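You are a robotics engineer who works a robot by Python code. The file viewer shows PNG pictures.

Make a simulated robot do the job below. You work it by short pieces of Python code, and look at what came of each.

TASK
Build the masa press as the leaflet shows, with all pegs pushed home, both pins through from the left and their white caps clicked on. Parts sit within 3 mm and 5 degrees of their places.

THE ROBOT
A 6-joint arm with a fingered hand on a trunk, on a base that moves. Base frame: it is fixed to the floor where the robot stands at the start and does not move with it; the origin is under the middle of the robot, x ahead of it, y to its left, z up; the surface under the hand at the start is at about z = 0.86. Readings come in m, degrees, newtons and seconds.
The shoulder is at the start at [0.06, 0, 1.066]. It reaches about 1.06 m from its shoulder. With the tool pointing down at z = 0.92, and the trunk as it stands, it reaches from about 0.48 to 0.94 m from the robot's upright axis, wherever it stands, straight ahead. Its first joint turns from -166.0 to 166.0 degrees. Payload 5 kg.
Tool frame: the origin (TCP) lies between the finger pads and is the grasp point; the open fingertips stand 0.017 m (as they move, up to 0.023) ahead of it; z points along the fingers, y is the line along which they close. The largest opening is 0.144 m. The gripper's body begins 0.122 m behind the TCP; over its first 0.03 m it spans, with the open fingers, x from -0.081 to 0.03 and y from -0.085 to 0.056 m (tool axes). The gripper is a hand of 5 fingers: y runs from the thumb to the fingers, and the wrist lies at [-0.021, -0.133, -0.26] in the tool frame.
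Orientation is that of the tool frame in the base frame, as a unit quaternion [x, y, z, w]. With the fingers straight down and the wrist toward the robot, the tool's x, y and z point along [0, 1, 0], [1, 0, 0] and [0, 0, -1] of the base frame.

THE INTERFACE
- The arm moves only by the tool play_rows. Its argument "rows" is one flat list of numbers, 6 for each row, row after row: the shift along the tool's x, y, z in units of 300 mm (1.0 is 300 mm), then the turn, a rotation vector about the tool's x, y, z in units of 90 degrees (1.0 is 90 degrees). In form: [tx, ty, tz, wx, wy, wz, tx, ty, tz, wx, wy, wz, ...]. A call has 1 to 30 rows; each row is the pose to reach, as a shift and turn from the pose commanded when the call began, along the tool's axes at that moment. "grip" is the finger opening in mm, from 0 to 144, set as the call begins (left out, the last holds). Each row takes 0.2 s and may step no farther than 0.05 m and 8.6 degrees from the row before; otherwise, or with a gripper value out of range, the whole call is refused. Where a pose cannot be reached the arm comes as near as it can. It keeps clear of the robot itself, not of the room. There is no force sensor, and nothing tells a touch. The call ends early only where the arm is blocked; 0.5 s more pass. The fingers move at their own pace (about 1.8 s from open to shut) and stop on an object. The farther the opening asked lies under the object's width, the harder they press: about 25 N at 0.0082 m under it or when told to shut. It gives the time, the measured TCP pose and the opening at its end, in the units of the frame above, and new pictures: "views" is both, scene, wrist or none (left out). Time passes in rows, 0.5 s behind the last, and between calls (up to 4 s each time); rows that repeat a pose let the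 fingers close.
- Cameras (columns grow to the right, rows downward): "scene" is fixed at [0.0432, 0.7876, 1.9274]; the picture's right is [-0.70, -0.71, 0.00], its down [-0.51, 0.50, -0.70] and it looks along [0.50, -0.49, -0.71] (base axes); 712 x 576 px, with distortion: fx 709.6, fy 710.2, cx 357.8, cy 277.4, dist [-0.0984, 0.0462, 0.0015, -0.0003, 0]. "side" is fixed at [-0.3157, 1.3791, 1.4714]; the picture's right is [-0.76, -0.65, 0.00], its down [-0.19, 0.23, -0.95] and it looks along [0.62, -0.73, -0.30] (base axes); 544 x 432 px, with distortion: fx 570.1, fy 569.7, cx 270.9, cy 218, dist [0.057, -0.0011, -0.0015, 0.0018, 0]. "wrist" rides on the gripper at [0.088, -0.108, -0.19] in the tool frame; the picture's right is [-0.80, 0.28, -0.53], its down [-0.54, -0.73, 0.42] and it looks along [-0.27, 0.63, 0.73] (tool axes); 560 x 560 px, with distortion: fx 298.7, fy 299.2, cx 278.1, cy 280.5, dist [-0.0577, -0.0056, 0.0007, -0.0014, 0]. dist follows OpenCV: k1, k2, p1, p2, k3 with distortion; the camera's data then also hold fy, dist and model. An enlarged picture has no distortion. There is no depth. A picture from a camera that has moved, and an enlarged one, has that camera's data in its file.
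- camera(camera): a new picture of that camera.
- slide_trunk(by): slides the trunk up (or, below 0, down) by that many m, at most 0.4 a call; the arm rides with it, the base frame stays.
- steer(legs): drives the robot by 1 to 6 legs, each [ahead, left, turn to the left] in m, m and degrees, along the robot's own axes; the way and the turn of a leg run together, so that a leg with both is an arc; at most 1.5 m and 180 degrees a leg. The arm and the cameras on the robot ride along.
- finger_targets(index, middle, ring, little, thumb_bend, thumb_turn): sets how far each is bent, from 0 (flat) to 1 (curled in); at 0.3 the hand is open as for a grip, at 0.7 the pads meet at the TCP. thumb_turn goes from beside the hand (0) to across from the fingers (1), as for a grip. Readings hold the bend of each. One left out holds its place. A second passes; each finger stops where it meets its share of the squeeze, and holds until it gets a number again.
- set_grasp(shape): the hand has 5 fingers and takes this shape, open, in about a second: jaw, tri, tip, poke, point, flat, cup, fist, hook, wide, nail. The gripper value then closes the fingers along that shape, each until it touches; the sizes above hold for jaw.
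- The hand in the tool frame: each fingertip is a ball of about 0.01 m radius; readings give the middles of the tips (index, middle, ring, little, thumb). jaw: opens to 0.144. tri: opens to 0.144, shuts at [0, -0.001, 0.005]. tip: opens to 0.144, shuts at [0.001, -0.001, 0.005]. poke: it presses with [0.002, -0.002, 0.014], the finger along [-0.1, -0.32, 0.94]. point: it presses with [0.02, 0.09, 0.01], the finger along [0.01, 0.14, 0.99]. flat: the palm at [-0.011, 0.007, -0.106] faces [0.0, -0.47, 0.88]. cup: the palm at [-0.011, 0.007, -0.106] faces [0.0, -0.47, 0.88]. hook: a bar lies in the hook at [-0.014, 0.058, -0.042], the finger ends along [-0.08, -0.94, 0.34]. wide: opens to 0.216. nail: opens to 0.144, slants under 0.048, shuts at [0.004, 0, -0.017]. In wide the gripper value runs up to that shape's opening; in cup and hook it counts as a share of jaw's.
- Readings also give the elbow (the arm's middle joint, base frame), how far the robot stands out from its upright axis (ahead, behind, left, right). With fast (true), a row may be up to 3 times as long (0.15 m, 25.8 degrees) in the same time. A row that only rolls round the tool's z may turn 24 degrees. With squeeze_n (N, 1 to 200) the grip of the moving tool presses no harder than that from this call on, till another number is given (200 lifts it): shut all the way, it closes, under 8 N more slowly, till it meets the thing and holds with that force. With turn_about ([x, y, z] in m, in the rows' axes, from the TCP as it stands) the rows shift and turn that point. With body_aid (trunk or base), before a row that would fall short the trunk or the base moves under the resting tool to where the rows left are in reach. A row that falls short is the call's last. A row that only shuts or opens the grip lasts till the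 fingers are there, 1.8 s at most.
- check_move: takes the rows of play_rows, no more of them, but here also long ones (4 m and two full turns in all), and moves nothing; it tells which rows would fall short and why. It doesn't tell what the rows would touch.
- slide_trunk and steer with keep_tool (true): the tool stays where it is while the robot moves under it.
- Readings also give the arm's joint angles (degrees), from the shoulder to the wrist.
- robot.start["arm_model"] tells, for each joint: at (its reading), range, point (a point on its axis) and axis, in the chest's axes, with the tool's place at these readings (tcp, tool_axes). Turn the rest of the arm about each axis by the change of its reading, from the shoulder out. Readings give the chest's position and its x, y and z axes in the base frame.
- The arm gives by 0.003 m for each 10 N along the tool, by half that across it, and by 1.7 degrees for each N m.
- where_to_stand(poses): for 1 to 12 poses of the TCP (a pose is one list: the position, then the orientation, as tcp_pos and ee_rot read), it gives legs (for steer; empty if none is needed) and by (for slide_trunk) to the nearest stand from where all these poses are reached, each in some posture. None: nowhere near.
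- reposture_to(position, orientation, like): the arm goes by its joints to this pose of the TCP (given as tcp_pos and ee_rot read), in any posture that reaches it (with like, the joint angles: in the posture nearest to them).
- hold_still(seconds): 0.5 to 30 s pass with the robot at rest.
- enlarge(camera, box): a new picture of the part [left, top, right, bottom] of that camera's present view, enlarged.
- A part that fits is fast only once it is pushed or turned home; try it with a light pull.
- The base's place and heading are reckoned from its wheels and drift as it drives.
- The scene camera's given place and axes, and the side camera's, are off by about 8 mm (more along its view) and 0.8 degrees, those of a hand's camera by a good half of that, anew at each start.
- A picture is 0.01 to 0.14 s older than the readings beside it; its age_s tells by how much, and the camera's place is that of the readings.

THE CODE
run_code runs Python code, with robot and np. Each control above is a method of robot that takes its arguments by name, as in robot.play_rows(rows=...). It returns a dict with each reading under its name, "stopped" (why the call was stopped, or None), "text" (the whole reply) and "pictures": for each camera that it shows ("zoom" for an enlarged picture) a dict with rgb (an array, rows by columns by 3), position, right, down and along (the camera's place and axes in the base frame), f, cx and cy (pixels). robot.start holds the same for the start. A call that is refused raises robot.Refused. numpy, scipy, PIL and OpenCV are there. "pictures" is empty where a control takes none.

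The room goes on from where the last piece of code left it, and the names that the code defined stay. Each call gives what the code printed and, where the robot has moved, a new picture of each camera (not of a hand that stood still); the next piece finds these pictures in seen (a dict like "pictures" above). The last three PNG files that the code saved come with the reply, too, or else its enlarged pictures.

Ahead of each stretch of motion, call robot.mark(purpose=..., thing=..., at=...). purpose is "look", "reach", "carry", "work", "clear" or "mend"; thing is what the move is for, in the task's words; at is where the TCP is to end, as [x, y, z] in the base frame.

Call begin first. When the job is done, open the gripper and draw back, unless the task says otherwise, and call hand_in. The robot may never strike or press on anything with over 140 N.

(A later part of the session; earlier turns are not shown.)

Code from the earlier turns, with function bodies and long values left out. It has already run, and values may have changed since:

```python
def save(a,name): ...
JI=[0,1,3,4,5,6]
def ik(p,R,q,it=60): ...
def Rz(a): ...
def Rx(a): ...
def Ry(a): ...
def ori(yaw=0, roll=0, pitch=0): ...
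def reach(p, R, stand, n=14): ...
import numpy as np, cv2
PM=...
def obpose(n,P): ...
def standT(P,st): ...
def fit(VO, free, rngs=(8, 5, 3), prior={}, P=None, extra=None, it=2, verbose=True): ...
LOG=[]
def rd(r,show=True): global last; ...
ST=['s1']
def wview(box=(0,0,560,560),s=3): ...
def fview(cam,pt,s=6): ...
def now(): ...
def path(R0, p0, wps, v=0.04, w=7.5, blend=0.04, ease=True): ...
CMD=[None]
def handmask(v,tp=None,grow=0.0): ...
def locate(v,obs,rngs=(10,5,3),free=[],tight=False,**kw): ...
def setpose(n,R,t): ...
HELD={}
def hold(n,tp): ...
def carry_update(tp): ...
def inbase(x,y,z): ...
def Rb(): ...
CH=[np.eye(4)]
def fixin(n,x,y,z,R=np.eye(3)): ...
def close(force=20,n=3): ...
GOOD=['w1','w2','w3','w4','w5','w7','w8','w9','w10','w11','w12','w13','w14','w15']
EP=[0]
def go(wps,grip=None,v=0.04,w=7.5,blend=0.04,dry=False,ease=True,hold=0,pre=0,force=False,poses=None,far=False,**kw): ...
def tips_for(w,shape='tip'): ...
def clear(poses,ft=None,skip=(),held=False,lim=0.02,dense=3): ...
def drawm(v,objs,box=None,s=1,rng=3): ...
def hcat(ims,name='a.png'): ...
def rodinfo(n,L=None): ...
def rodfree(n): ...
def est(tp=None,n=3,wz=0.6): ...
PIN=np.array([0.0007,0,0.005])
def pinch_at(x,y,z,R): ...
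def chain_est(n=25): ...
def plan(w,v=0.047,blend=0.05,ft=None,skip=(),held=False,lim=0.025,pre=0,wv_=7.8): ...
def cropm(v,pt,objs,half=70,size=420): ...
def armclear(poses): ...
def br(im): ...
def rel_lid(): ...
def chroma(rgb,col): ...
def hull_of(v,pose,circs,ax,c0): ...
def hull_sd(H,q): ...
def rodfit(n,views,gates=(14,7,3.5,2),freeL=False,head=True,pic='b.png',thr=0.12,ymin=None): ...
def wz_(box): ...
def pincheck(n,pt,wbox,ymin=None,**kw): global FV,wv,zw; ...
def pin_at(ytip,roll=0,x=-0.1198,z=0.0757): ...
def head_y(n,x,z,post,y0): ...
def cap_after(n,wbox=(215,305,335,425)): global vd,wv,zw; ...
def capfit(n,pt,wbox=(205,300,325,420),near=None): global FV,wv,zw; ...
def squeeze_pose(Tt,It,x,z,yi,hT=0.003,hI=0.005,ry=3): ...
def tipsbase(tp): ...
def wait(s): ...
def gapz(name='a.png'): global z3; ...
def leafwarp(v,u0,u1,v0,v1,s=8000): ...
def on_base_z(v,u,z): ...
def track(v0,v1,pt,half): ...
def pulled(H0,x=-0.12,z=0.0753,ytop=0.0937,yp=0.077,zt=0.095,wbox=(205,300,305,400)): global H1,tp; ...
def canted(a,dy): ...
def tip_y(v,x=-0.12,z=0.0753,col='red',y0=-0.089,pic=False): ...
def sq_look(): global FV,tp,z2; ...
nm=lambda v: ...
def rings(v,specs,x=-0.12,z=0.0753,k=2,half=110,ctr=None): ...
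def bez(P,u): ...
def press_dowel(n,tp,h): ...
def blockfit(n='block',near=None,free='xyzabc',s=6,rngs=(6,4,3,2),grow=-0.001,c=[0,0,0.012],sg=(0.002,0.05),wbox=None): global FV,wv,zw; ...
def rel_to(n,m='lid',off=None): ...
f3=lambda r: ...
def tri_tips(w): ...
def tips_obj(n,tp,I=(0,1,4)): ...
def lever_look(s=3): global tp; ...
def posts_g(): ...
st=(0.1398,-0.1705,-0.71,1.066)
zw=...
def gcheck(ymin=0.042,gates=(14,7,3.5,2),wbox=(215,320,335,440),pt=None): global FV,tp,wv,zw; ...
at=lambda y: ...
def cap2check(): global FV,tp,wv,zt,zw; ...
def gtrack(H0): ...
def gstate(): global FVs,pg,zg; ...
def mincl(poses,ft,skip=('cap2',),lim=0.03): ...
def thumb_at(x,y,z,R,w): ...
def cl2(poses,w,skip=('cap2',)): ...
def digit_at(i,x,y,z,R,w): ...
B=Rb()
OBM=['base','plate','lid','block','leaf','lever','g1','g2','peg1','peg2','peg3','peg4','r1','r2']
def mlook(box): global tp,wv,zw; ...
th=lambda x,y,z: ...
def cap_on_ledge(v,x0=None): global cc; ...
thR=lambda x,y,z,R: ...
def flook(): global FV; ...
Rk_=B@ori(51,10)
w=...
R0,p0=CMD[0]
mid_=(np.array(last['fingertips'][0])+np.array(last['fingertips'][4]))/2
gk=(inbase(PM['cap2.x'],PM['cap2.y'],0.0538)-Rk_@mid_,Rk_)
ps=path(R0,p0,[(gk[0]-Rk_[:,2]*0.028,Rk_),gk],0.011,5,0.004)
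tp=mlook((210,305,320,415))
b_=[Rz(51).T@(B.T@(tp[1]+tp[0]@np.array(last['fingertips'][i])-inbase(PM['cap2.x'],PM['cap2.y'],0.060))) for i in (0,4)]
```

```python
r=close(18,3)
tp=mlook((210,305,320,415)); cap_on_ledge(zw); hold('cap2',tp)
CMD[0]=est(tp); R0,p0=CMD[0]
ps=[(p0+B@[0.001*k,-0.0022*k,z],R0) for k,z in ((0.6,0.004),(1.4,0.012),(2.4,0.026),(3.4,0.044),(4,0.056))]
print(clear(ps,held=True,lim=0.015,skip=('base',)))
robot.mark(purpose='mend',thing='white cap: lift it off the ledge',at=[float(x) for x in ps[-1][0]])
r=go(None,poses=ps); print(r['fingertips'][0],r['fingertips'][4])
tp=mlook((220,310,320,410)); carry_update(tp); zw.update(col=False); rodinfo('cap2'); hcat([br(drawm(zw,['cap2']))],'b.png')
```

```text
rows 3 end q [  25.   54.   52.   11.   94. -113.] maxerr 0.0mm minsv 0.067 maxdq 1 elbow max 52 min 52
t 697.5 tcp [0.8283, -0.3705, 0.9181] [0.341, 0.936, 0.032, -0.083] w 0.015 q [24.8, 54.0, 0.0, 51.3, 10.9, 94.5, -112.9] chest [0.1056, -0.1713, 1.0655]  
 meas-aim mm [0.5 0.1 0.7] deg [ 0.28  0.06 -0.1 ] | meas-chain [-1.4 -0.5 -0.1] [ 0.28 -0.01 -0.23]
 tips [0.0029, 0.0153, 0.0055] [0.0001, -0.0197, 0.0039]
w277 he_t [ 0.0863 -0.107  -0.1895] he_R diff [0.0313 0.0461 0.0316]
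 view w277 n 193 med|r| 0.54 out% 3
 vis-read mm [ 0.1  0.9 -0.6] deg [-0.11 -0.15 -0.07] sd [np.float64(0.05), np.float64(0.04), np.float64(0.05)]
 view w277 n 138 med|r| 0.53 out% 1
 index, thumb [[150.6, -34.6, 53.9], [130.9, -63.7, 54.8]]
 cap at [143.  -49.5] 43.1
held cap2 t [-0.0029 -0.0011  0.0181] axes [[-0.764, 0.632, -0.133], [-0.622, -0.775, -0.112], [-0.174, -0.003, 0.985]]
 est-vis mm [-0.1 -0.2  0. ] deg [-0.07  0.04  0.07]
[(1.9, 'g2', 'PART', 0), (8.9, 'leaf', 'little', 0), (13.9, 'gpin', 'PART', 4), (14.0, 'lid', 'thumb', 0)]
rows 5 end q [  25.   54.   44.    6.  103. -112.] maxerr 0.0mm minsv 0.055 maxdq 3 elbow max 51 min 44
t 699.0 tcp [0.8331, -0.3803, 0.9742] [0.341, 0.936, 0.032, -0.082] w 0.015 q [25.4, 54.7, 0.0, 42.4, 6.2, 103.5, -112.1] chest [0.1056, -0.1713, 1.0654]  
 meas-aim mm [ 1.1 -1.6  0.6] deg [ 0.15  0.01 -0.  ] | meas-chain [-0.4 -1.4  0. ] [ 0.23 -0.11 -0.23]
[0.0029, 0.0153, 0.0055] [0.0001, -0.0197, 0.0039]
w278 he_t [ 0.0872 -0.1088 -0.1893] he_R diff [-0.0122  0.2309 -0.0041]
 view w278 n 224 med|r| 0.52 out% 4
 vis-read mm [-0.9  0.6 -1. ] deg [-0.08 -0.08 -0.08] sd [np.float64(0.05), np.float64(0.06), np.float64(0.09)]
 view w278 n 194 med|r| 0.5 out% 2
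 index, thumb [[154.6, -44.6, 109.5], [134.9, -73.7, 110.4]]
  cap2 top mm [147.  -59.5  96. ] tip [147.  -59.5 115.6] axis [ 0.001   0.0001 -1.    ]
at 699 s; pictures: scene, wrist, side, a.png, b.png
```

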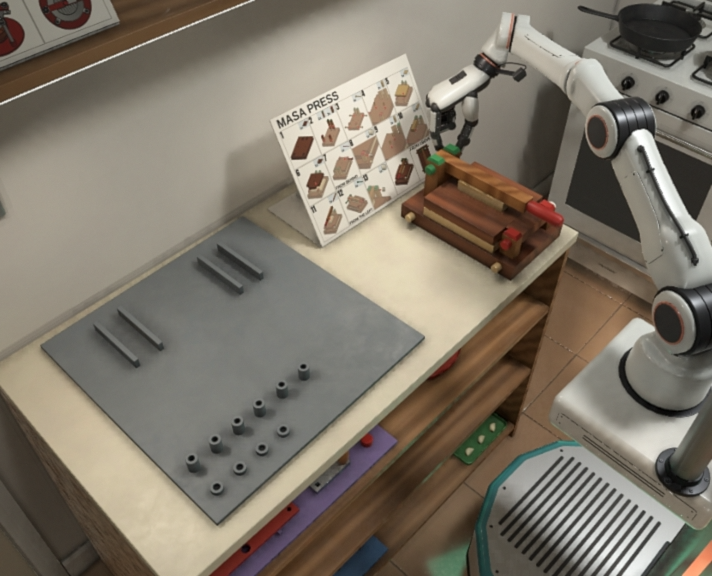

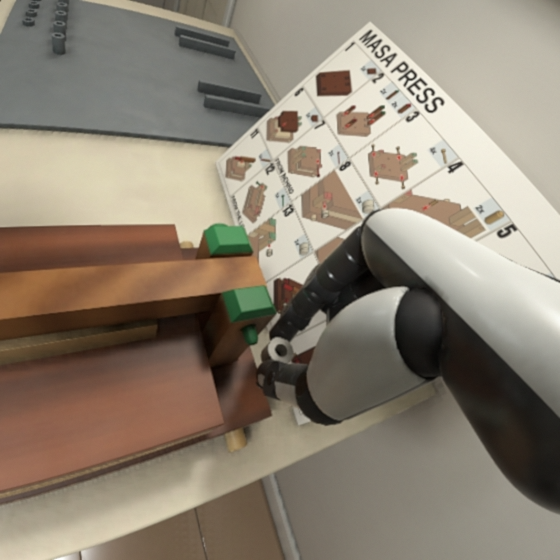

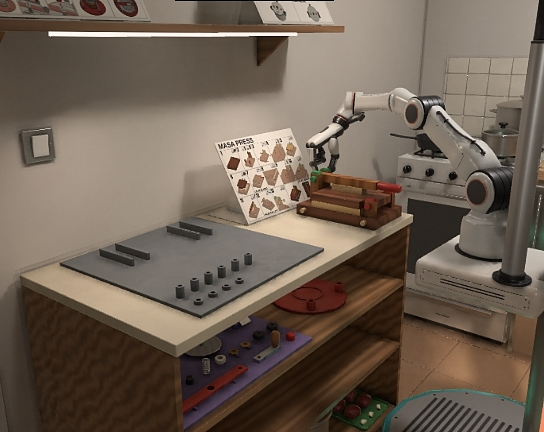

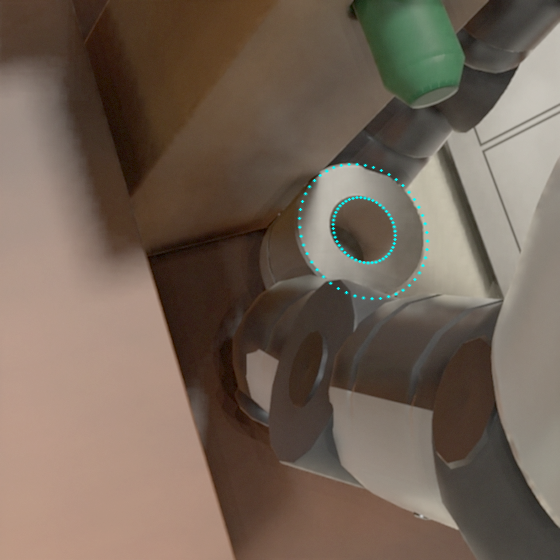

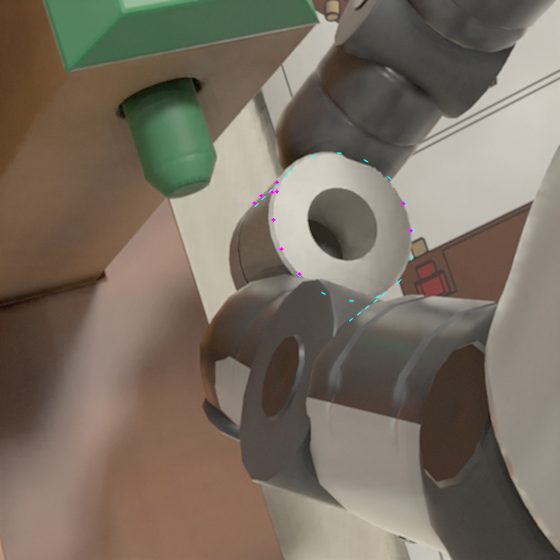

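```python
CMD[0]=est(tp); R0,p0=CMD[0]; TZ=PM['tz']
for loc in ((0.72,0.02),(0.78,0.03),(0.66,0.02)):
  for y_ in (-25,-10,10,25,40,55):
    o=[reach(np.array([*loc,TZ+0.017]),ori(y_,ro),st) for ro in (-57,-30,-10,10,25,38)]
    c=clear([(np.array([*loc,TZ+0.0125])-ori(y_,ro)@PIN,ori(y_,ro)) for ro in (-57,-30,0,38)],ft=tips_for(0.026),lim=0.03,skip=('cap2',),dense=1)
    print(loc,y_,[float(x[2]) for x in o],o[-1][0].astype(int),[x[:3] for x in c])
```

```text
est-vis mm [0.1 0.7 0.3] deg [-0.03  0.05  0.05]
(0.72, 0.02) -25 [0.09, 0.111, 0.101, 0.053, 0.026, 0.05] [ -16   11  141  164   26 -135] [(0.3, 'table', 'indextip'), (1.2, 'mat', 'thumbtip'), (6.3, 'gs', 'camera')]
(0.72, 0.02) -10 [0.109, 0.111, 0.079, 0.026, 0.019, 0.053] [  -7   14  136  128   30 -109] [(0.3, 'table', 'indextip'), (3.6, 'mat', 'thumbtip'), (22.7, 'gs', 'camera')]
(0.72, 0.02) 10 [0.122, 0.087, 0.044, 0.014, 0.046, 0.075] [  0  21 126  85  43 -94] [(0.3, 'table', 'indextip'), (4.7, 'mat', 'indextip')]
(0.72, 0.02) 25 [0.113, 0.061, 0.018, 0.04, 0.073, 0.098] [  2  27 116  64  55 -92] [(0.3, 'table', 'indextip'), (1.8, 'mat', 'indextip')]
(0.72, 0.02) 40 [0.096, 0.035, 0.018, 0.068, 0.099, 0.115] [  2  33 104  47  68 -94] [(0.3, 'table', 'indextip'), (1.2, 'mat', 'indextip')]
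(0.72, 0.02) 55 [0.084, 0.019, 0.044, 0.093, 0.113, 0.115] [  1  40  92  33  81 -99] [(-0.7, 'mat', 'indextip'), (0.3, 'table', 'indextip')]
(0.78, 0.03) -25 [0.07, 0.099, 0.098, 0.054, 0.022, 0.045] [ -15   18  130  164   22 -133] [(-0.6, 'mat', 'thumbtip'), (0.3, 'table', 'indextip')]
(0.78, 0.03) -10 [0.096, 0.104, 0.079, 0.029, 0.013, 0.048] [  -8   21  126  123   26 -101] [(0.3, 'table', 'indextip'), (1.1, 'mat', 'thumbtip'), (5.1, 'gs', 'camera')]
(0.78, 0.03) 10 [0.113, 0.084, 0.045, 0.021, 0.046, 0.073] [ -1  27 115  81  42 -86] [(0.3, 'table', 'indextip'), (2.1, 'mat', 'indextip')]
(0.78, 0.03) 25 [0.106, 0.057, 0.024, 0.045, 0.074, 0.096] [  1  34 104  60  55 -85] [(0.3, 'table', 'indextip'), (0.4, 'mat', 'indextip')]
(0.78, 0.03) 40 [0.09, 0.03, 0.026, 0.072, 0.098, 0.108] [  1  41  91  44  70 -88] [(-1.8, 'mat', 'indextip'), (0.3, 'table', 'indextip'), (29.6, 'g1', 'wrist')]
(0.78, 0.03) 55 [0.081, 0.013, 0.049, 0.095, 0.104, 0.1] [  0  49  77  30  86 -94] [(-2.0, 'mat', 'indextip'), (0.3, 'table', 'indextip'), (26.6, 'gpin', 'wrist'), (27.4, 'g1', 'wrist')]
(0.66, 0.02) -25 [0.102, 0.119, 0.105, 0.056, 0.031, 0.052] [ -19    4  147  164   30 -140] [(0.3, 'table', 'indextip'), (0.9, 'mat', 'thumbtip'), (13.6, 'gs', 'camera')]
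(0.66, 0.02) -10 [0.118, 0.118, 0.082, 0.029, 0.022, 0.055] [  -8    7  146  134   32 -115] [(0.3, 'table', 'indextip'), (2.1, 'mat', 'thumbtip')]
(0.66, 0.02) 10 [0.129, 0.093, 0.046, 0.008, 0.045, 0.075] [   0   14  136   90   44 -100] [(0.3, 'table', 'indextip'), (3.8, 'mat', 'indextip')]
(0.66, 0.02) 25 [0.12, 0.067, 0.019, 0.035, 0.07, 0.097] [  3  20 127  68  54 -98] [(0.3, 'table', 'indextip'), (1.3, 'mat', 'indextip')]
(0.66, 0.02) 40 [0.101, 0.041, 0.011, 0.063, 0.096, 0.119] [  3  26 116  50  66 -99] [(-0.6, 'mat', 'indextip'), (0.3, 'table', 'indextip')]
(0.66, 0.02) 55 [0.086, 0.024, 0.038, 0.089, 0.117, 0.125] [   1   33  105   36   78 -103] [(-1.8, 'mat', 'indextip'), (0.3, 'table', 'indextip')]
at 699 s; pictures: none, as the robot has not moved
```

```python
import inspect
from PIL import Image
for c in ('scene','side','wrist'):
    r=robot.camera(camera=c); Image.fromarray(r['pictures'][c]['rgb']).save(f'cur_{c}.png')
```

```text
at 699 s; pictures: cur_scene.png, cur_side.png, cur_wrist.png
```

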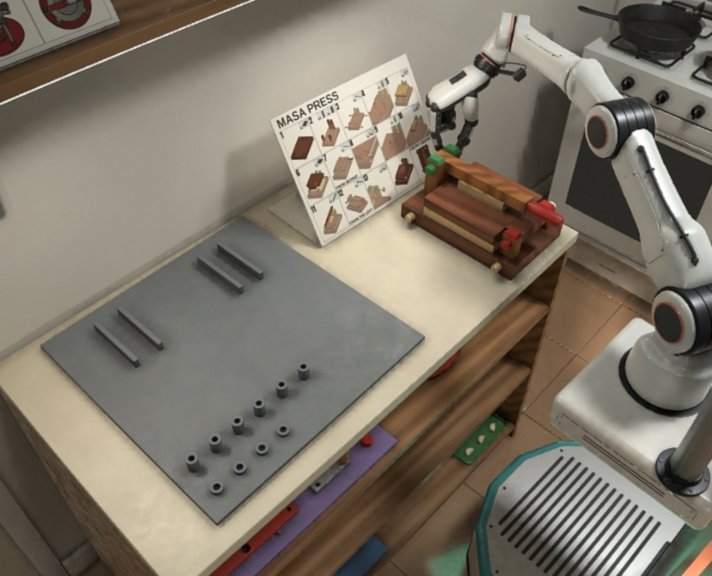

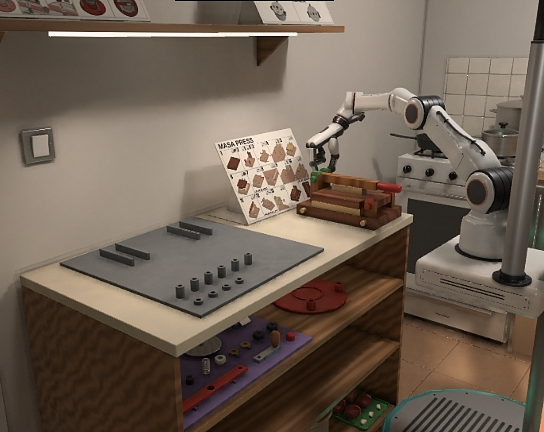

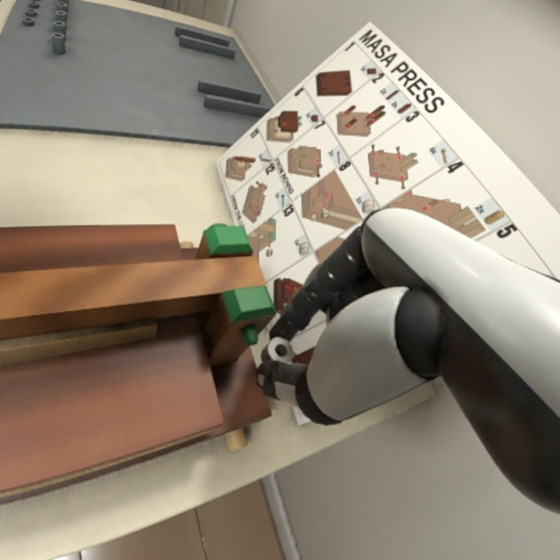

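```python
def qseq(poses):
    q=np.radians(np.array(last['joint angles'])[JI]); Rs,ts=standT(PM,ST[0]); C=np.array(last['chest axes']).T; c=np.array(last['chest position']); out=[]
    for pp,R in poses:
        q,e,sv=ik(C.T@(Rs.T@(pp-ts)-c),C.T@Rs.T@R,q); out.append(np.r_[np.degrees(q),e*1000,sv])
    return np.array(out)
B=Rb(); R0,p0=CMD[0]; print(last['chest position'],last['trunk travel left (down, up)'])
for xy in [(0.72,0.0),(0.80,-0.02)]:
  for yaw in (-25,0,25,50,65,80):
    P=np.array([xy[0],xy[1],0.8547+0.0123])
    up=(inbase(0.13,-0.06,0.21)-R0@PIN,R0); Ra=ori(yaw,-57)
    w=[up,(P+[0,0,0.20]-Ra@PIN,Ra),(P-Ra@PIN,Ra)]
    ps=path(R0,p0,w,0.047,7.8,0.05); n0=len(ps)
    ps+=[(P-ori(yaw,r)@PIN,ori(yaw,r)) for r in np.linspace(-57,38,14)[1:]]
    o=qseq(ps); dq=np.abs(np.diff(o[:,:6],axis=0)).max(1)
    print(xy,yaw,'n',n0,'carry minsv %.3f dq %.0f'%(o[:n0,7].min(),dq[:n0].max()),'q',o[n0-1,:6].round(0),'| sweep sv',o[n0:,7].round(2),'dq %.0f'%dq[n0:].max(),'end',o[-1,:6].round(0),'err %.1f'%o[:,6].max())
```

```text
[0.1056, -0.1713, 1.0654] [-0.475, 0.115]
(0.72, 0.0) -25 n 21 carry minsv 0.049 dq 18 q [-42.  51.  78. -91. 111.  30.] | sweep sv [0.1  0.11 0.11 0.11 0.11 0.11 0.09 0.07 0.05 0.04 0.02 0.03 0.03] dq 47 end [ -10.    7.  140. -164.   15.  172.] err 203.6
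(0.72, 0.0) 0 n 19 carry minsv 0.049 dq 23 q [-46.  38. 101. -96.  86.  43.] | sweep sv [0.12 0.12 0.11 0.1  0.08 0.07 0.05 0.03 0.01 0.01 0.03 0.05 0.06] dq 118 end [  0.  16. 132. 100.  37. -97.] err 0.0
(0.72, 0.0) 25 n 18 carry minsv 0.049 dq 30 q [ -46.   26.  123. -113.   67.   58.] | sweep sv [0.1  0.09 0.07 0.05 0.04 0.02 0.02 0.03 0.04 0.06 0.07 0.09 0.1 ] dq 60 end [  5.  26. 115.  61.  57. -92.] err 0.0
(0.72, 0.0) 50 n 17 carry minsv 0.026 dq 50 q [ -38.   17.  139. -148.   54.   78.] | sweep sv [0.07 0.05 0.03 0.01 0.01 0.03 0.05 0.07 0.09 0.1  0.11 0.11 0.11] dq 69 end [   4.   38.   95. -100.  -79.  127.] err 0.0
(0.72, 0.0) 65 n 17 carry minsv 0.003 dq 52 q [-28.  13. 145.  28. -50. -61.] | sweep sv [0.06 0.05 0.03 0.03 0.04 0.06 0.08 0.09 0.11 0.11 0.11 0.11 0.1 ] dq 43 end [   1.   45.   83. -103.  -93.  131.] err 0.0
(0.72, 0.0) 80 n 18 carry minsv 0.033 dq 25 q [ -17.    7.  143.  144.   42. -172.] | sweep sv [0.06 0.05 0.05 0.05 0.07 0.08 0.1  0.11 0.11 0.11 0.11 0.1  0.09] dq 22 end [  -2.   53.   69.    9.  108. -114.] err 396.7
(0.8, -0.02) -25 n 21 carry minsv 0.049 dq 17 q [-36.  59.  62. -95. 111.  21.] | sweep sv [0.08 0.09 0.1  0.1  0.1  0.1  0.09 0.07 0.05 0.03 0.01 0.02 0.02] dq 56 end [  -5.   16.  127. -164.    9.  172.] err 207.6
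(0.8, -0.02) 0 n 19 carry minsv 0.049 dq 22 q [-39.  44.  91. -97.  83.  38.] | sweep sv [0.11 0.11 0.1  0.09 0.08 0.06 0.05 0.03 0.02 0.02 0.03 0.05 0.06] dq 57 end [  2.  25. 117.  89.  37. -86.] err 0.0
(0.8, -0.02) 25 n 18 carry minsv 0.049 dq 29 q [ -37.   31.  114. -115.   61.   56.] | sweep sv [0.09 0.07 0.06 0.04 0.03 0.02 0.03 0.04 0.05 0.07 0.08 0.09 0.1 ] dq 48 end [  6.  36.  99.  54.  60. -85.] err 0.0
(0.8, -0.02) 50 n 17 carry minsv 0.024 dq 62 q [ -29.   22.  129. -154.   47.   80.] | sweep sv [0.06 0.04 0.02 0.   0.02 0.04 0.06 0.08 0.09 0.1  0.1  0.1  0.09] dq 89 end [   5.   49.   75. -101.  -86.  137.] err 250.3
(0.8, -0.02) 65 n 17 carry minsv 0.004 dq 88 q [ -22.   13.  129.  164.   23. -172.] | sweep sv [0.05 0.04 0.03 0.03 0.05 0.07 0.09 0.1  0.1  0.1  0.1  0.09 0.08] dq 37 end [   3.   59.   58.   15.  104. -101.] err 392.1
(0.8, -0.02) 80 n 18 carry minsv 0.043 dq 19 q [ -11.   16.  132.  134.   41. -172.] | sweep sv [0.06 0.05 0.05 0.06 0.08 0.09 0.1  0.1  0.1  0.09 0.08 0.06 0.04] dq 21 end [  -0.   72.   34.   -2.  127. -114.] err 360.3
at 699 s; pictures: none, as the robot has not moved
```

```python
ft=[[0.0029, 0.0175, 0.0055], [-0.0114, -0.0033, -0.0834], [-0.0362, -0.0068, -0.0923], [-0.0523, -0.0082, -0.0994], [0.0001, -0.0197, 0.0039]]
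fto=[list(x) for x in ft]; fto[0][1]+=0.005; fto[4][1]-=0.005
for a in (-8,-30,-48,-65):
  for g in (0,10,20,30,40):
    R=B@Ry(a)@ori(0,g); p=inbase(0.1205,-0.0415-0.0121,0.1265)-R@PIN
    print(a,g,clear([(p,R)],ft=ft,skip=('cap2','gpin'),lim=0.012),f3(reach(p,R,st)))
print({k:round(PM[k]*1000,1) for k in PM if k.startswith(('gpo','rpo','cp','pn','gp')) and '.' not in k})
```

```text
-8 0 [(0.9, 'g2', 'indextip', 0)] ([21, 18, 102, 37, 29, -66], 0.0, 0.055)
-8 10 [(1.7, 'g2', 'indextip', 0)] ([26, 21, 98, 43, 40, -74], 0.0, 0.075)
-8 20 [(1.6, 'g2', 'indextip', 0)] ([30, 26, 93, 46, 52, -79], 0.0, 0.091)
-8 30 [(1.5, 'g2', 'indextip', 0)] ([33, 31, 89, 47, 63, -82], 0.0, 0.1)
-8 40 [(1.5, 'g2', 'indextip', 0)] ([35, 37, 84, 47, 74, -83], 0.0, 0.104)
-30 0 [(0.4, 'g2', 'indextip', 0)] ([25, 14, 119, 113, 36, -148], 0.0, 0.063)
-30 10 [(1.7, 'g2', 'indextip', 0)] ([30, 19, 114, 96, 47, -134], 0.0, 0.079)
-30 20 [(1.6, 'g2', 'indextip', 0)] ([34, 24, 109, 84, 58, -126], 0.0, 0.097)
-30 30 [(1.5, 'g2', 'indextip', 0)] ([36, 30, 102, 75, 70, -122], 0.0, 0.111)
-30 40 [(1.5, 'g2', 'indextip', 0)] ([38, 37, 95, 68, 81, -119], 0.0, 0.118)
-48 0 [(1.8, 'g2', 'indextip', 0)] ([28, 21, 126, 124, 67, -172], 0.039, 0.107)
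-48 10 [(1.7, 'g2', 'indextip', 0)] ([33, 25, 121, 109, 73, -167], 0.0, 0.113)
-48 20 [(1.6, 'g2', 'indextip', 0)] ([36, 30, 114, 95, 80, -158], 0.0, 0.123)
-48 30 [(1.5, 'g2', 'indextip', 0)] ([38, 36, 106, 84, 88, -151], 0.0, 0.132)
-48 40 [(1.5, 'g2', 'indextip', 0)] ([40, 43, 97, 75, 97, -146], 0.0, 0.13)
-65 0 [(-24.2, 'r1', 'wrist', 0), (-10.1, 'lever', 'camera', 0), (-9.7, 'lid', 'wrist', 0), (-8.8, 'cap1', 'wrist', 0), (-2.9, 'rpin', 'wrist', 0), (2.0, 'g2', 'indextip', 0), (3.2, 'r2', 'camera', 0)] ([29, 32, 126, 117, 101, -172], 0.148, 0.102)
-65 10 [(-21.9, 'lever', 'camera', 0), (-9.6, 'cap1', 'wrist', 0), (-4.4, 'r1', 'wrist', 0), (-1.4, 'lid', 'wrist', 0), (-1.1, 'rpin', 'wrist', 0), (1.7, 'g2', 'indextip', 0)] ([34, 36, 120, 105, 103, -172], 0.102, 0.109)
-65 20 [(-1.7, 'r1', 'camera', 0), (1.6, 'g2', 'indextip', 0), (5.7, 'lever', 'camera', 0), (7.8, 'lid', 'thumbtip', 0)] ([37, 40, 113, 93, 106, -172], 0.059, 0.116)
-65 30 [(-0.9, 'r1', 'camera', 0), (1.5, 'g2', 'indextip', 0), (6.6, 'lid', 'thumb', 0), (9.9, 'cap1', 'camera', 0)] ([39, 45, 104, 82, 111, -172], 0.022, 0.122)
-65 40 [(1.5, 'g2', 'indextip', 0), (3.8, 'lid', 'thumb', 0)] ([39, 51, 95, 72, 117, -170], 0.0, 0.125)
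{'gpL': 107.5, 'pnHr': np.float64(10.8), 'pnHh': 14.0, 'pnr': np.float64(4.8), 'cpr': np.float64(10.9), 'cpH': np.float64(19.6), 'pnc': 1.0, 'rpoX': np.float64(35.7), 'rpoY': np.float64(23.5)}
at 699 s; pictures: none, as the robot has not moved
```

```python
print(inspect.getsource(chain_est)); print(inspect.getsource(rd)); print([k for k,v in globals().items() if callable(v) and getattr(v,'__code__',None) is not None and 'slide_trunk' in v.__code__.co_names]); print(st)
for dz in (0,-0.1,-0.15,-0.2):
  s2=(st[0],st[1],st[2],st[3]+dz)
  for xy,yaw in [((0.76,0.0),0),((0.76,0.0),15),((0.80,-0.0),10)]:
    P=np.array([xy[0],xy[1],0.867])
    print(dz,xy,yaw,[f3(reach(P-ori(yaw,r)@PIN,ori(yaw,r),s2))[::2] for r in (-53,-20,0,18)])
  for a in (-30,-48):
    R=B@Ry(a)@ori(0,18); p=inbase(0.1205,-0.0415-0.0121,0.1265)-R@PIN; print('    seton',a,f3(reach(p,R,s2)))
```

```text
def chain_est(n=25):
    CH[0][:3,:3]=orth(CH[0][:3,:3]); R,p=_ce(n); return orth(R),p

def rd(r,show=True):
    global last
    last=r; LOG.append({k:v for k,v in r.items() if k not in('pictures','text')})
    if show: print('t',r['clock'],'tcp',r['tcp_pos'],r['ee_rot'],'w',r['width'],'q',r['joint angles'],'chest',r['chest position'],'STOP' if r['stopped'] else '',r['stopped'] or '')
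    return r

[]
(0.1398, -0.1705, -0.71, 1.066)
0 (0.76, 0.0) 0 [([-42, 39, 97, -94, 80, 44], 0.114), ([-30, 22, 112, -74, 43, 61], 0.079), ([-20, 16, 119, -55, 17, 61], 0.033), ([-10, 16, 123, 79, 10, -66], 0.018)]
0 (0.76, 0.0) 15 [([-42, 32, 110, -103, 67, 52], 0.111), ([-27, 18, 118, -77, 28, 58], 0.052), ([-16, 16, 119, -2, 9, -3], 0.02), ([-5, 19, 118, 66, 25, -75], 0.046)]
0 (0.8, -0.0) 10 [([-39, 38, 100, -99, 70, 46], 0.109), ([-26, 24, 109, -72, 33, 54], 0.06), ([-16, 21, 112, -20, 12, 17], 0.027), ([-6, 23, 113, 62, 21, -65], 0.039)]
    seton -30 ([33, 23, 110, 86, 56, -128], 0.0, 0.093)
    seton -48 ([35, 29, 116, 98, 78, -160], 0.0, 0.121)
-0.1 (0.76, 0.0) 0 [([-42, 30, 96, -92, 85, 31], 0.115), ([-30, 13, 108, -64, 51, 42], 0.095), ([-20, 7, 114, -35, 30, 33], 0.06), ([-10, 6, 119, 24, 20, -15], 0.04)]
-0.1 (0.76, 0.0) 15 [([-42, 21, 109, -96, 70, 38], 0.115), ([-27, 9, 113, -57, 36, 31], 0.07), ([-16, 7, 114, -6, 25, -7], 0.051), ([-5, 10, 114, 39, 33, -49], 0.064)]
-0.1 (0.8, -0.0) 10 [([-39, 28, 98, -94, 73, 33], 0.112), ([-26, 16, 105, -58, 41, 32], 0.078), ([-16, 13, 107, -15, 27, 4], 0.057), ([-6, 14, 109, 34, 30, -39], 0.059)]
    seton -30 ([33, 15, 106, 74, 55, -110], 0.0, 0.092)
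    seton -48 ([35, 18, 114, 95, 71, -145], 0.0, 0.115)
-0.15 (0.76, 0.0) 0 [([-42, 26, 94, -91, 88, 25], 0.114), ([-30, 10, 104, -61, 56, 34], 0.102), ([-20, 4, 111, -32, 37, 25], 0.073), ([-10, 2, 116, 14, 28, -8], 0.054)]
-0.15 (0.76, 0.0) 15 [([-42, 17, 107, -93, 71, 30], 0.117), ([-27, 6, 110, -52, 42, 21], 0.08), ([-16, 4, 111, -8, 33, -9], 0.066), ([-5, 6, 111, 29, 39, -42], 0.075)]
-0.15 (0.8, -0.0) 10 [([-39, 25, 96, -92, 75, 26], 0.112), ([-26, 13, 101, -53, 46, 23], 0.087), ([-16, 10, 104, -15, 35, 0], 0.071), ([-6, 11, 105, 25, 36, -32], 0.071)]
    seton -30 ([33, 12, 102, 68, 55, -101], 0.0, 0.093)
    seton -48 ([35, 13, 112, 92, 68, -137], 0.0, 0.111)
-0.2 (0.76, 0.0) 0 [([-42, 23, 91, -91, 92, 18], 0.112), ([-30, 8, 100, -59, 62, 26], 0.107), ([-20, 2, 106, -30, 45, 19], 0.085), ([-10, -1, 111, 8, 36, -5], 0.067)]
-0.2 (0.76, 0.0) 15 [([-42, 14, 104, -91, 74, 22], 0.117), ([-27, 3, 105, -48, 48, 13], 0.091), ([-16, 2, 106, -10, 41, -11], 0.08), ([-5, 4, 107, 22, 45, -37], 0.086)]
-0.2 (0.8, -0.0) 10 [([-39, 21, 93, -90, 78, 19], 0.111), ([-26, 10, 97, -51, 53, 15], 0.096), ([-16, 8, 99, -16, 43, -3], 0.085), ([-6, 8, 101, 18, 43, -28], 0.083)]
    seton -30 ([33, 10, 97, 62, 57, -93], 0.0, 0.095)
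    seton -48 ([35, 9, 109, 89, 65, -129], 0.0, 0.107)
at 699 s; pictures: none, as the robot has not moved
```

```python
R0,p0=CMD[0]; B=Rb()
YW=15; Pg=np.array([0.76,-0.02,0.8547]); Ra=ori(YW,-52)
pin0=p0+R0@PIN; print((B.T@(pin0-inbase(0,0,0))*1000).round(1))
w=[(inbase(0.143,-0.064,0.15)-R0@PIN,R0),(inbase(0.125,-0.05,0.215)-(B@ori(42,3))@PIN,B@ori(42,3)),(Pg+[0,0,0.205]-Ra@PIN,Ra)]
ps=plan(w,held=True,blend=0.035); print(armclear(ps)); o=qseq(ps); print(o.round(2))
print('at table',clear([(Pg+[0,0,0.0115]-ori(YW,r)@PIN,ori(YW,r)) for r in (-52,-30,0,18)],ft=fto,skip=('cap2',),lim=0.03))
print('cap axis',Ra@HELD['R'][:,2])
```

```text
[146.8 -57.2 109.9]
n 12 maxstep 41.0 7.6 | rows 12 end q [-40.  12. 107. -90.  71.  23.] maxerr 0.0mm minsv 0.051 maxdq 29 elbow max 111 min 41
  [(4.4, 'g2', 'indextip', 1), (10.5, 'gpin', 'PART', 1), (20.4, 'lever', 'indextip', 0)]
{}
[[  25.45   53.94   41.15    4.96  105.55 -111.88    0.      0.05]
 [  25.58   47.69   46.38    5.88  102.6  -109.15    0.      0.06]
 [  24.55   36.01   59.77    9.54   91.16 -102.85    0.      0.08]
 [  20.79   24.9    74.38   12.26   76.2   -95.47    0.      0.09]
 [  14.85   15.72   87.08   12.02   60.9   -85.65    0.      0.1 ]
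 [   7.55    8.63   96.74    6.15   47.6   -71.03    0.      0.09]
 [  -1.06    3.75  103.83   -9.31   37.99  -48.48    0.      0.07]
 [ -10.63    1.38  108.44  -34.99   35.78  -19.27    0.01    0.07]
 [ -20.49    1.75  110.58  -59.89   42.42    4.72    0.      0.08]
 [ -29.84    4.78  110.26  -76.79   54.32   17.64    0.      0.1 ]
 [ -36.91    9.14  108.14  -86.45   65.9    22.38    0.      0.11]
 [ -39.9    11.64  106.59  -90.09   71.47   23.27    0.      0.12]]
at table [(-1.4, 'table', 'indextip', 0), (24.4, 'mat', 'index', 0)]
cap axis [ 0.2255 -0.8539 -0.469 ]
at 699 s; pictures: none, as the robot has not moved
```

```python
w=[(inbase(0.148,-0.065,0.165)-R0@PIN,R0),(inbase(0.125,-0.045,0.22)-(B@ori(42,3))@PIN,B@ori(42,3)),(Pg+[0,0,0.195]-Ra@PIN,Ra)]
ps=plan(w,held=True,blend=0.03,wv_=7.0)
robot.mark(purpose='mend',thing='white cap (lay it on the table to grip it the right way round)',at=[float(x) for x in Pg+[0,0,0.014]-Ra@PIN])
r=go(None,poses=ps)
if not r['stopped']:
    r=rd(robot.slide_trunk(by=-0.15)); EP[0]+=1; LOG[-1].update(chain=CH[0].copy(),st=ST[0],ep=EP[0]); CMD[0]=None; st=(st[0],st[1],st[2],st[3]-0.15)
```

```text
n 14 maxstep 37.0 6.5 | rows 14 end q [-40.  12. 107. -91.  71.  25.] maxerr 0.0mm minsv 0.046 maxdq 24 elbow max 111 min 38
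  [(7.7, 'g2', 'indextip', 1), (13.7, 'gpin', 'PART', 1), (21.2, 'lever', 'indextip', 0)]
rows 14 end q [-40.  12. 107. -91.  71.  25.] maxerr 0.0mm minsv 0.046 maxdq 24 elbow max 111 min 38
t 703.1 tcp [0.7328, -0.0487, 1.0568] [0.567, 0.699, -0.276, 0.337] w 0.0157 q [-39.1, 12.2, 0.0, 107.1, -89.8, 70.2, 24.5] chest [0.1048, -0.1678, 1.0665]  
 meas-aim mm [ 2.1 -1.9 -0.6] deg [ 0.29  0.31 -0.18] | meas-chain [ 0.8 -1.9 -1.3] [ 0.31 -0.02 -0.13]
t 705.5 tcp [0.7326, -0.0474, 0.9079] [0.567, 0.698, -0.278, 0.337] w 0.0157 q [-39.2, 12.2, 0.0, 107.0, -89.8, 70.4, 24.3] chest [0.1052, -0.1682, 0.9155]  
at 706 s; pictures: scene, wrist, side
```

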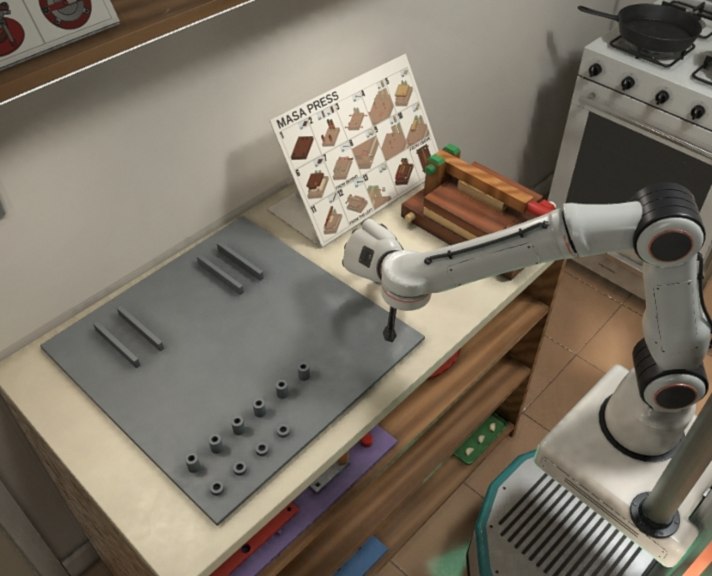

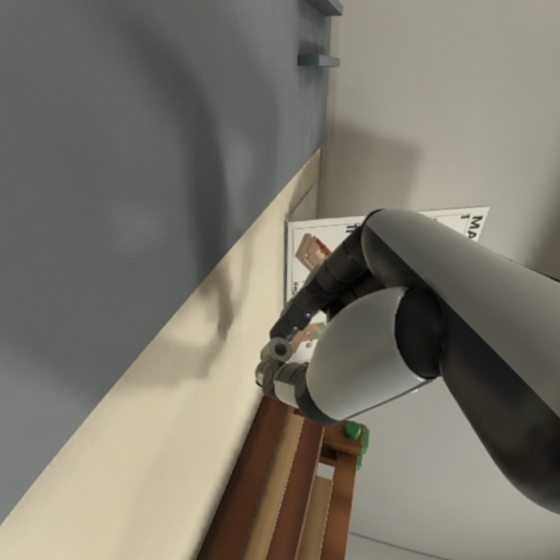

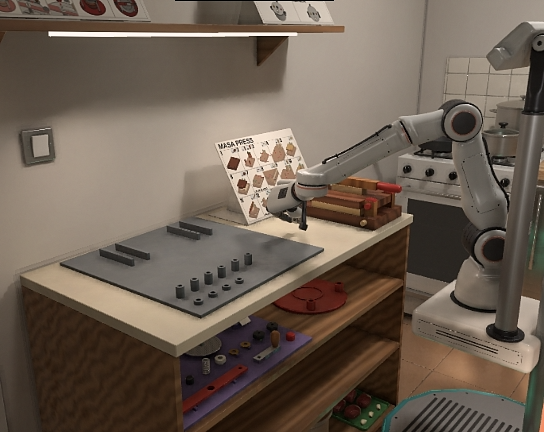

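```python
wv=wview((0,0,520,560),2.1); obs=['base','plate','lid','block','lever','g1','g2','leaf','mat']; tp=locate(wv,obs); GOOD.append(wv['id'])
print('pinch',tp[1]+tp[0]@PIN-[0,0,0.8547]); carry_update(tp); Rc_,tc_=obpose('cap2',PM); print(Rc_[:,2],tc_)
zw=wz_((235,310,320,395)); zw.update(col=False)
hcat([br(drawm(zw,['cap2']))],'a.png'); save(br(drawm(wv,obs)),'b.png'); print(now()[1]+now()[0]@PIN)
```

```text
w279 he_t [ 0.0863 -0.1074 -0.1895] he_R diff [-0.0071  0.3583  0.1155]
 view w279 n 136 med|r| 0.69 out% 4
 vis-read mm [-0.6 -0.3  0. ] deg [ 0.09 -0.03 -0.05] sd [np.float64(0.25), np.float64(0.21), np.float64(0.14)]
pinch [ 0.7611 -0.0208  0.0455]
[ 0.217  -0.8538 -0.4732] [ 0.7632 -0.0332  0.8949]
[ 0.7617 -0.0205  0.9002]
at 706 s; pictures: a.png, b.png
```

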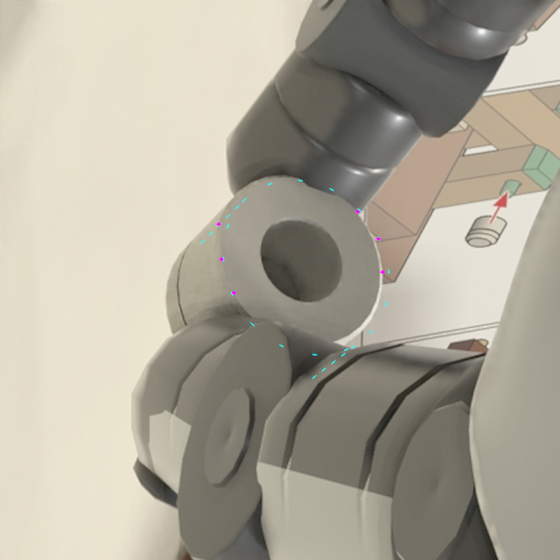

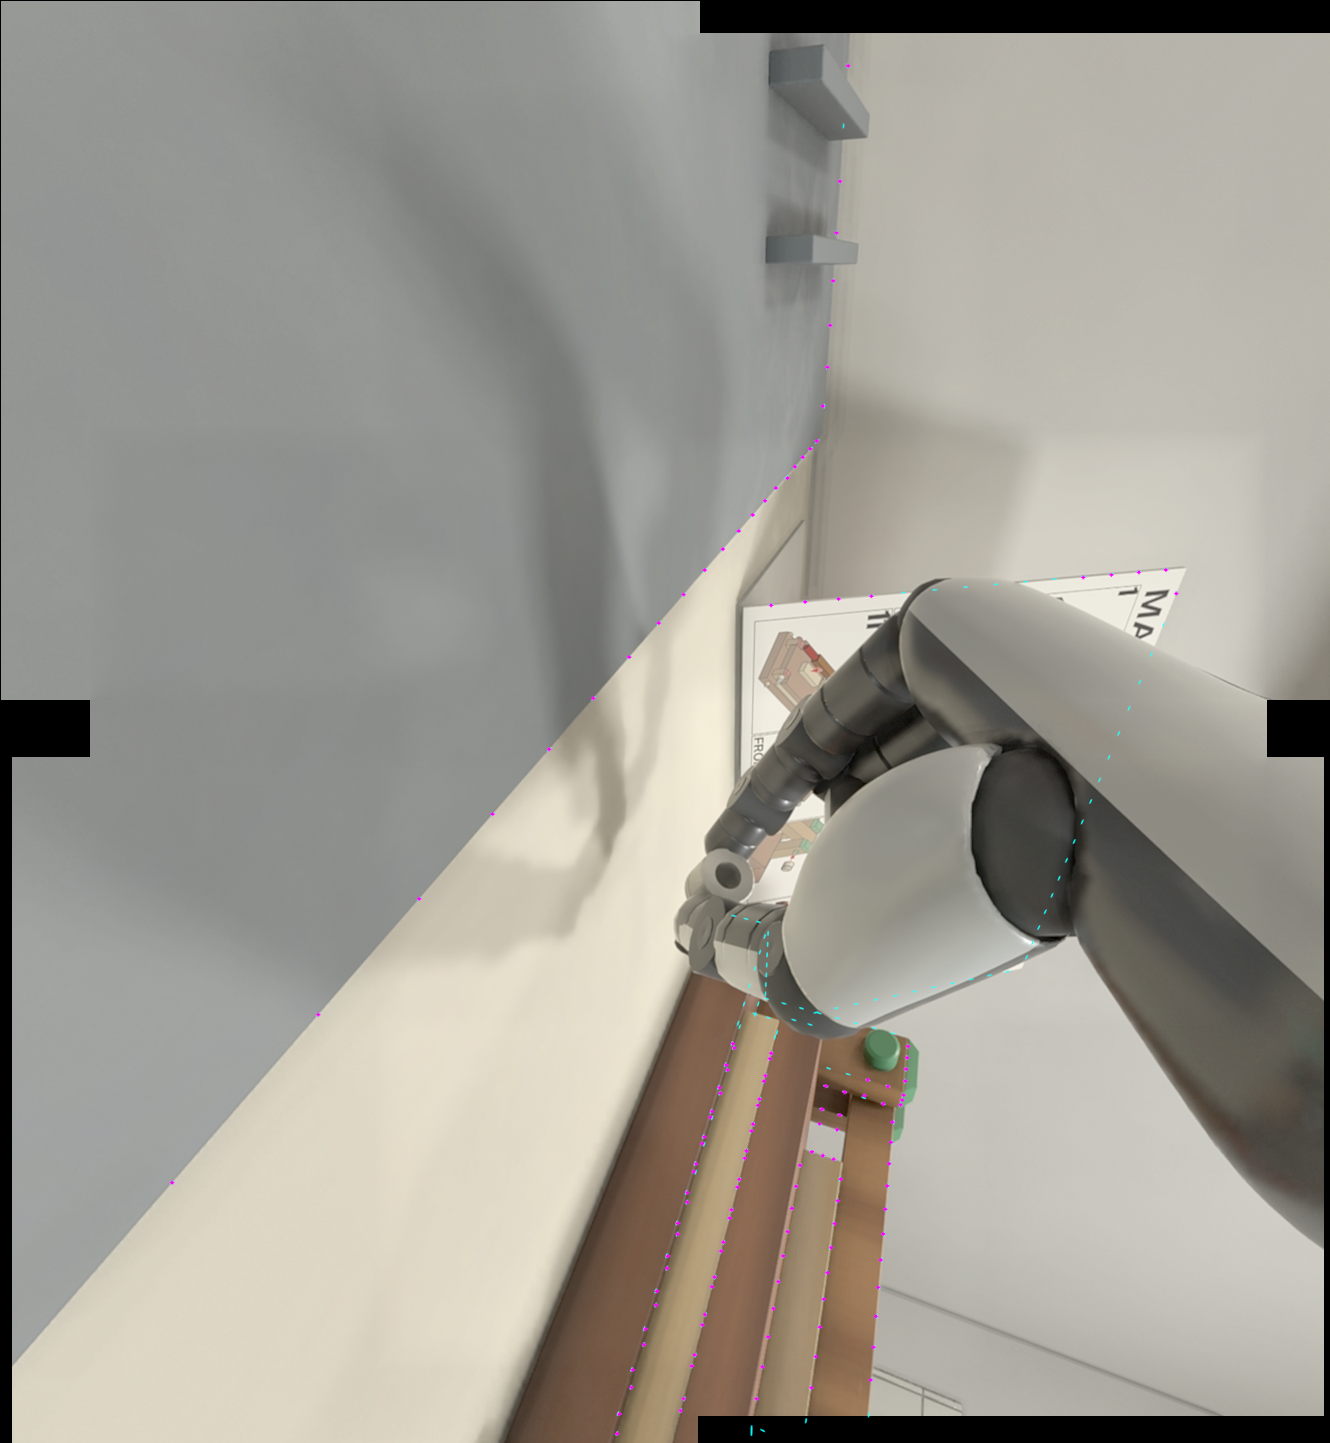

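```python
CMD[0]=est(tp); R0,p0=CMD[0]; pin0=p0+R0@PIN
Pn=np.array([pin0[0],pin0[1],0.8547+0.0135])
ps=[(Pn+[0,0,h]-R0@PIN,R0) for h in (0.024,0.012,0.004,0.001,0.0)]
r=go(None,poses=ps)
r=go(None,poses=[ps[-1]]*2,grip=27,squeeze_n=200); print(r['fingertips'][0],r['fingertips'][4])
wv=wview((0,0,520,560),2.1); tp=locate(wv,obs); GOOD.append(wv['id']); print('pinch',tp[1]+tp[0]@PIN-[0,0,0.8547])
zw=wz_((225,300,335,410)); zw.update(col=False); vd=fview('side',Pn)
hcat([br(zw['rgb']),br(vd['rgb'])],'a.png')
```

```text
est-vis mm [ 0.1  0.1 -0. ] deg [-0.02  0.01  0.01]
rows 5 end q [-39.  15. 109. -92.  69.  29.] maxerr 0.0mm minsv 0.115 maxdq 2 elbow max 109 min 107
t 706.7 tcp [0.7333, -0.047, 0.8779] [0.567, 0.699, -0.276, 0.338] w 0.0157 q [-39.2, 14.4, 0.0, 108.9, -91.7, 68.8, 29.4] chest [0.105, -0.1681, 0.9156]  
 meas-aim mm [1.1 0.7 2. ] deg [ 0.06 -0.14  0.21] | meas-chain [0.3 0.2 1. ] [ 0.07 -0.08  0.09]
rows 2 end q [-39.  15. 109. -92.  69.  30.] maxerr 0.0mm minsv 0.115 maxdq 0 elbow max 109 min 109
t 708.4 tcp [0.7316, -0.0484, 0.8762] [0.567, 0.699, -0.277, 0.337] w 0.0249 q [-39.2, 14.4, 0.0, 109.0, -91.7, 68.6, 29.6] chest [0.1052, -0.1682, 0.9155]  
 meas-aim mm [-0.5 -0.8  0.3] deg [0.04 0.01 0.14] | meas-chain [-1.  -1.1  0. ] [0.03 0.04 0.01]
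[0.0016, 0.0219, 0.0067] [0.0018, -0.0239, 0.0039]
w280 he_t [ 0.087  -0.1071 -0.1895] he_R diff [ 0.1124  0.2041 -0.0152]
 view w280 n 132 med|r| 0.82 out% 3
 vis-read mm [ 0.9  1.5 -0.2] deg [ 0.05  0.1  -0.29] sd [np.float64(0.29), np.float64(0.31), np.float64(0.12)]
pinch [ 0.7616 -0.0201  0.0136]
at 708 s; pictures: scene, wrist, side, a.png
```

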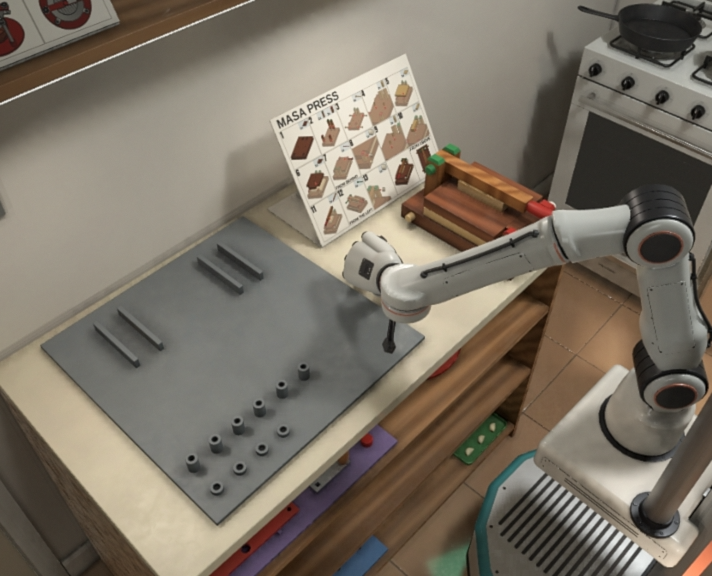

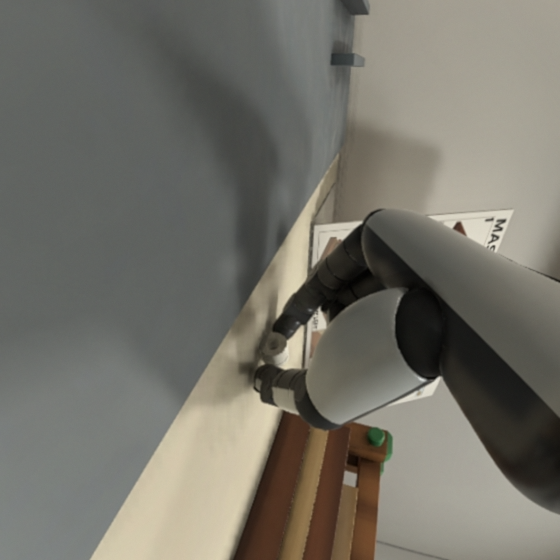

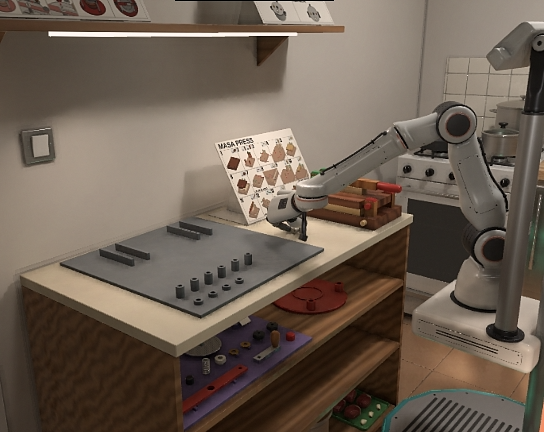

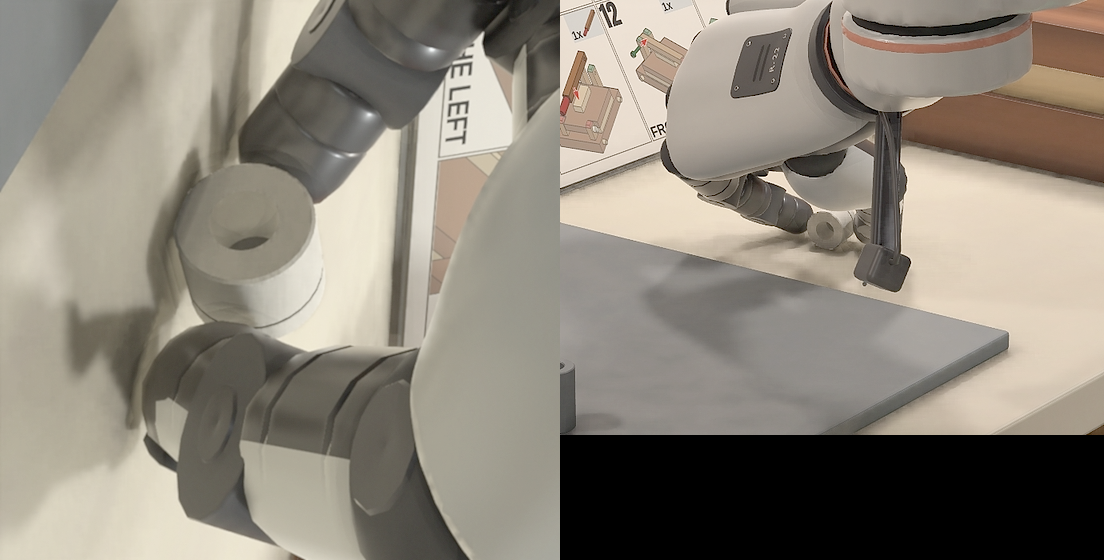

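```python
def lay(n,c,yaw):
    ax=Rz(yaw)@np.array([0,-1.,0]); R=np.c_[np.cross([0,0,1.],ax),[0,0,1.],ax]; R=np.c_[np.cross(R[:,1],R[:,2]),R[:,1],R[:,2]]; setpose(n,R,np.array([c[0],c[1],0.8547+0.0109])+ax*0.0098)
def capflat(c0,yaw0,views,n='cap2',rn=(8,5,3,2)):
    lay(n,c0,yaw0); F=rodfree(n)
    fit([(v,[n]) for v in views],F,rngs=rn,prior={k:(PM[k],0.002 if k[-1] in 'xy' else 0.0004 if k[-1]=='z' else 0.08) for k in F})
    R,t=obpose(n,PM); c=t-R[:,2]*0.0098; yw=np.degrees(np.arctan2(R[0,2],-R[1,2])); print('cap centre',(c-[0,0,0.8547]).round(4),'yaw',round(yw,1),'axis',R[:,2]); return c,yw
vd.update(rd=last,col=False); handmask(vd,tp,grow=-0.004); handmask(zw,grow=-0.005)
pin0=tp[1]+tp[0]@PIN
c,yw=capflat(pin0+Rz(15)@[0,-0.002,0],15,[zw,vd])
hcat([br(drawm(zw,['cap2'])),br(cropm(vd,c,['cap2'],half=50,size=560))])
print('cap centre in hand frame',Rz(15).T@(c-pin0))
```

```text
view w280 n 23 med|r| 0.47 out% 9
 view side333 n 19 med|r| 0.94 out% 5
cap centre [ 0.76   -0.0185  0.0113] yaw 12.9 axis [ 0.2236 -0.9742  0.0315]
cap centre in hand frame [-0.0012  0.002  -0.0023]
at 708 s; pictures: a.png
```

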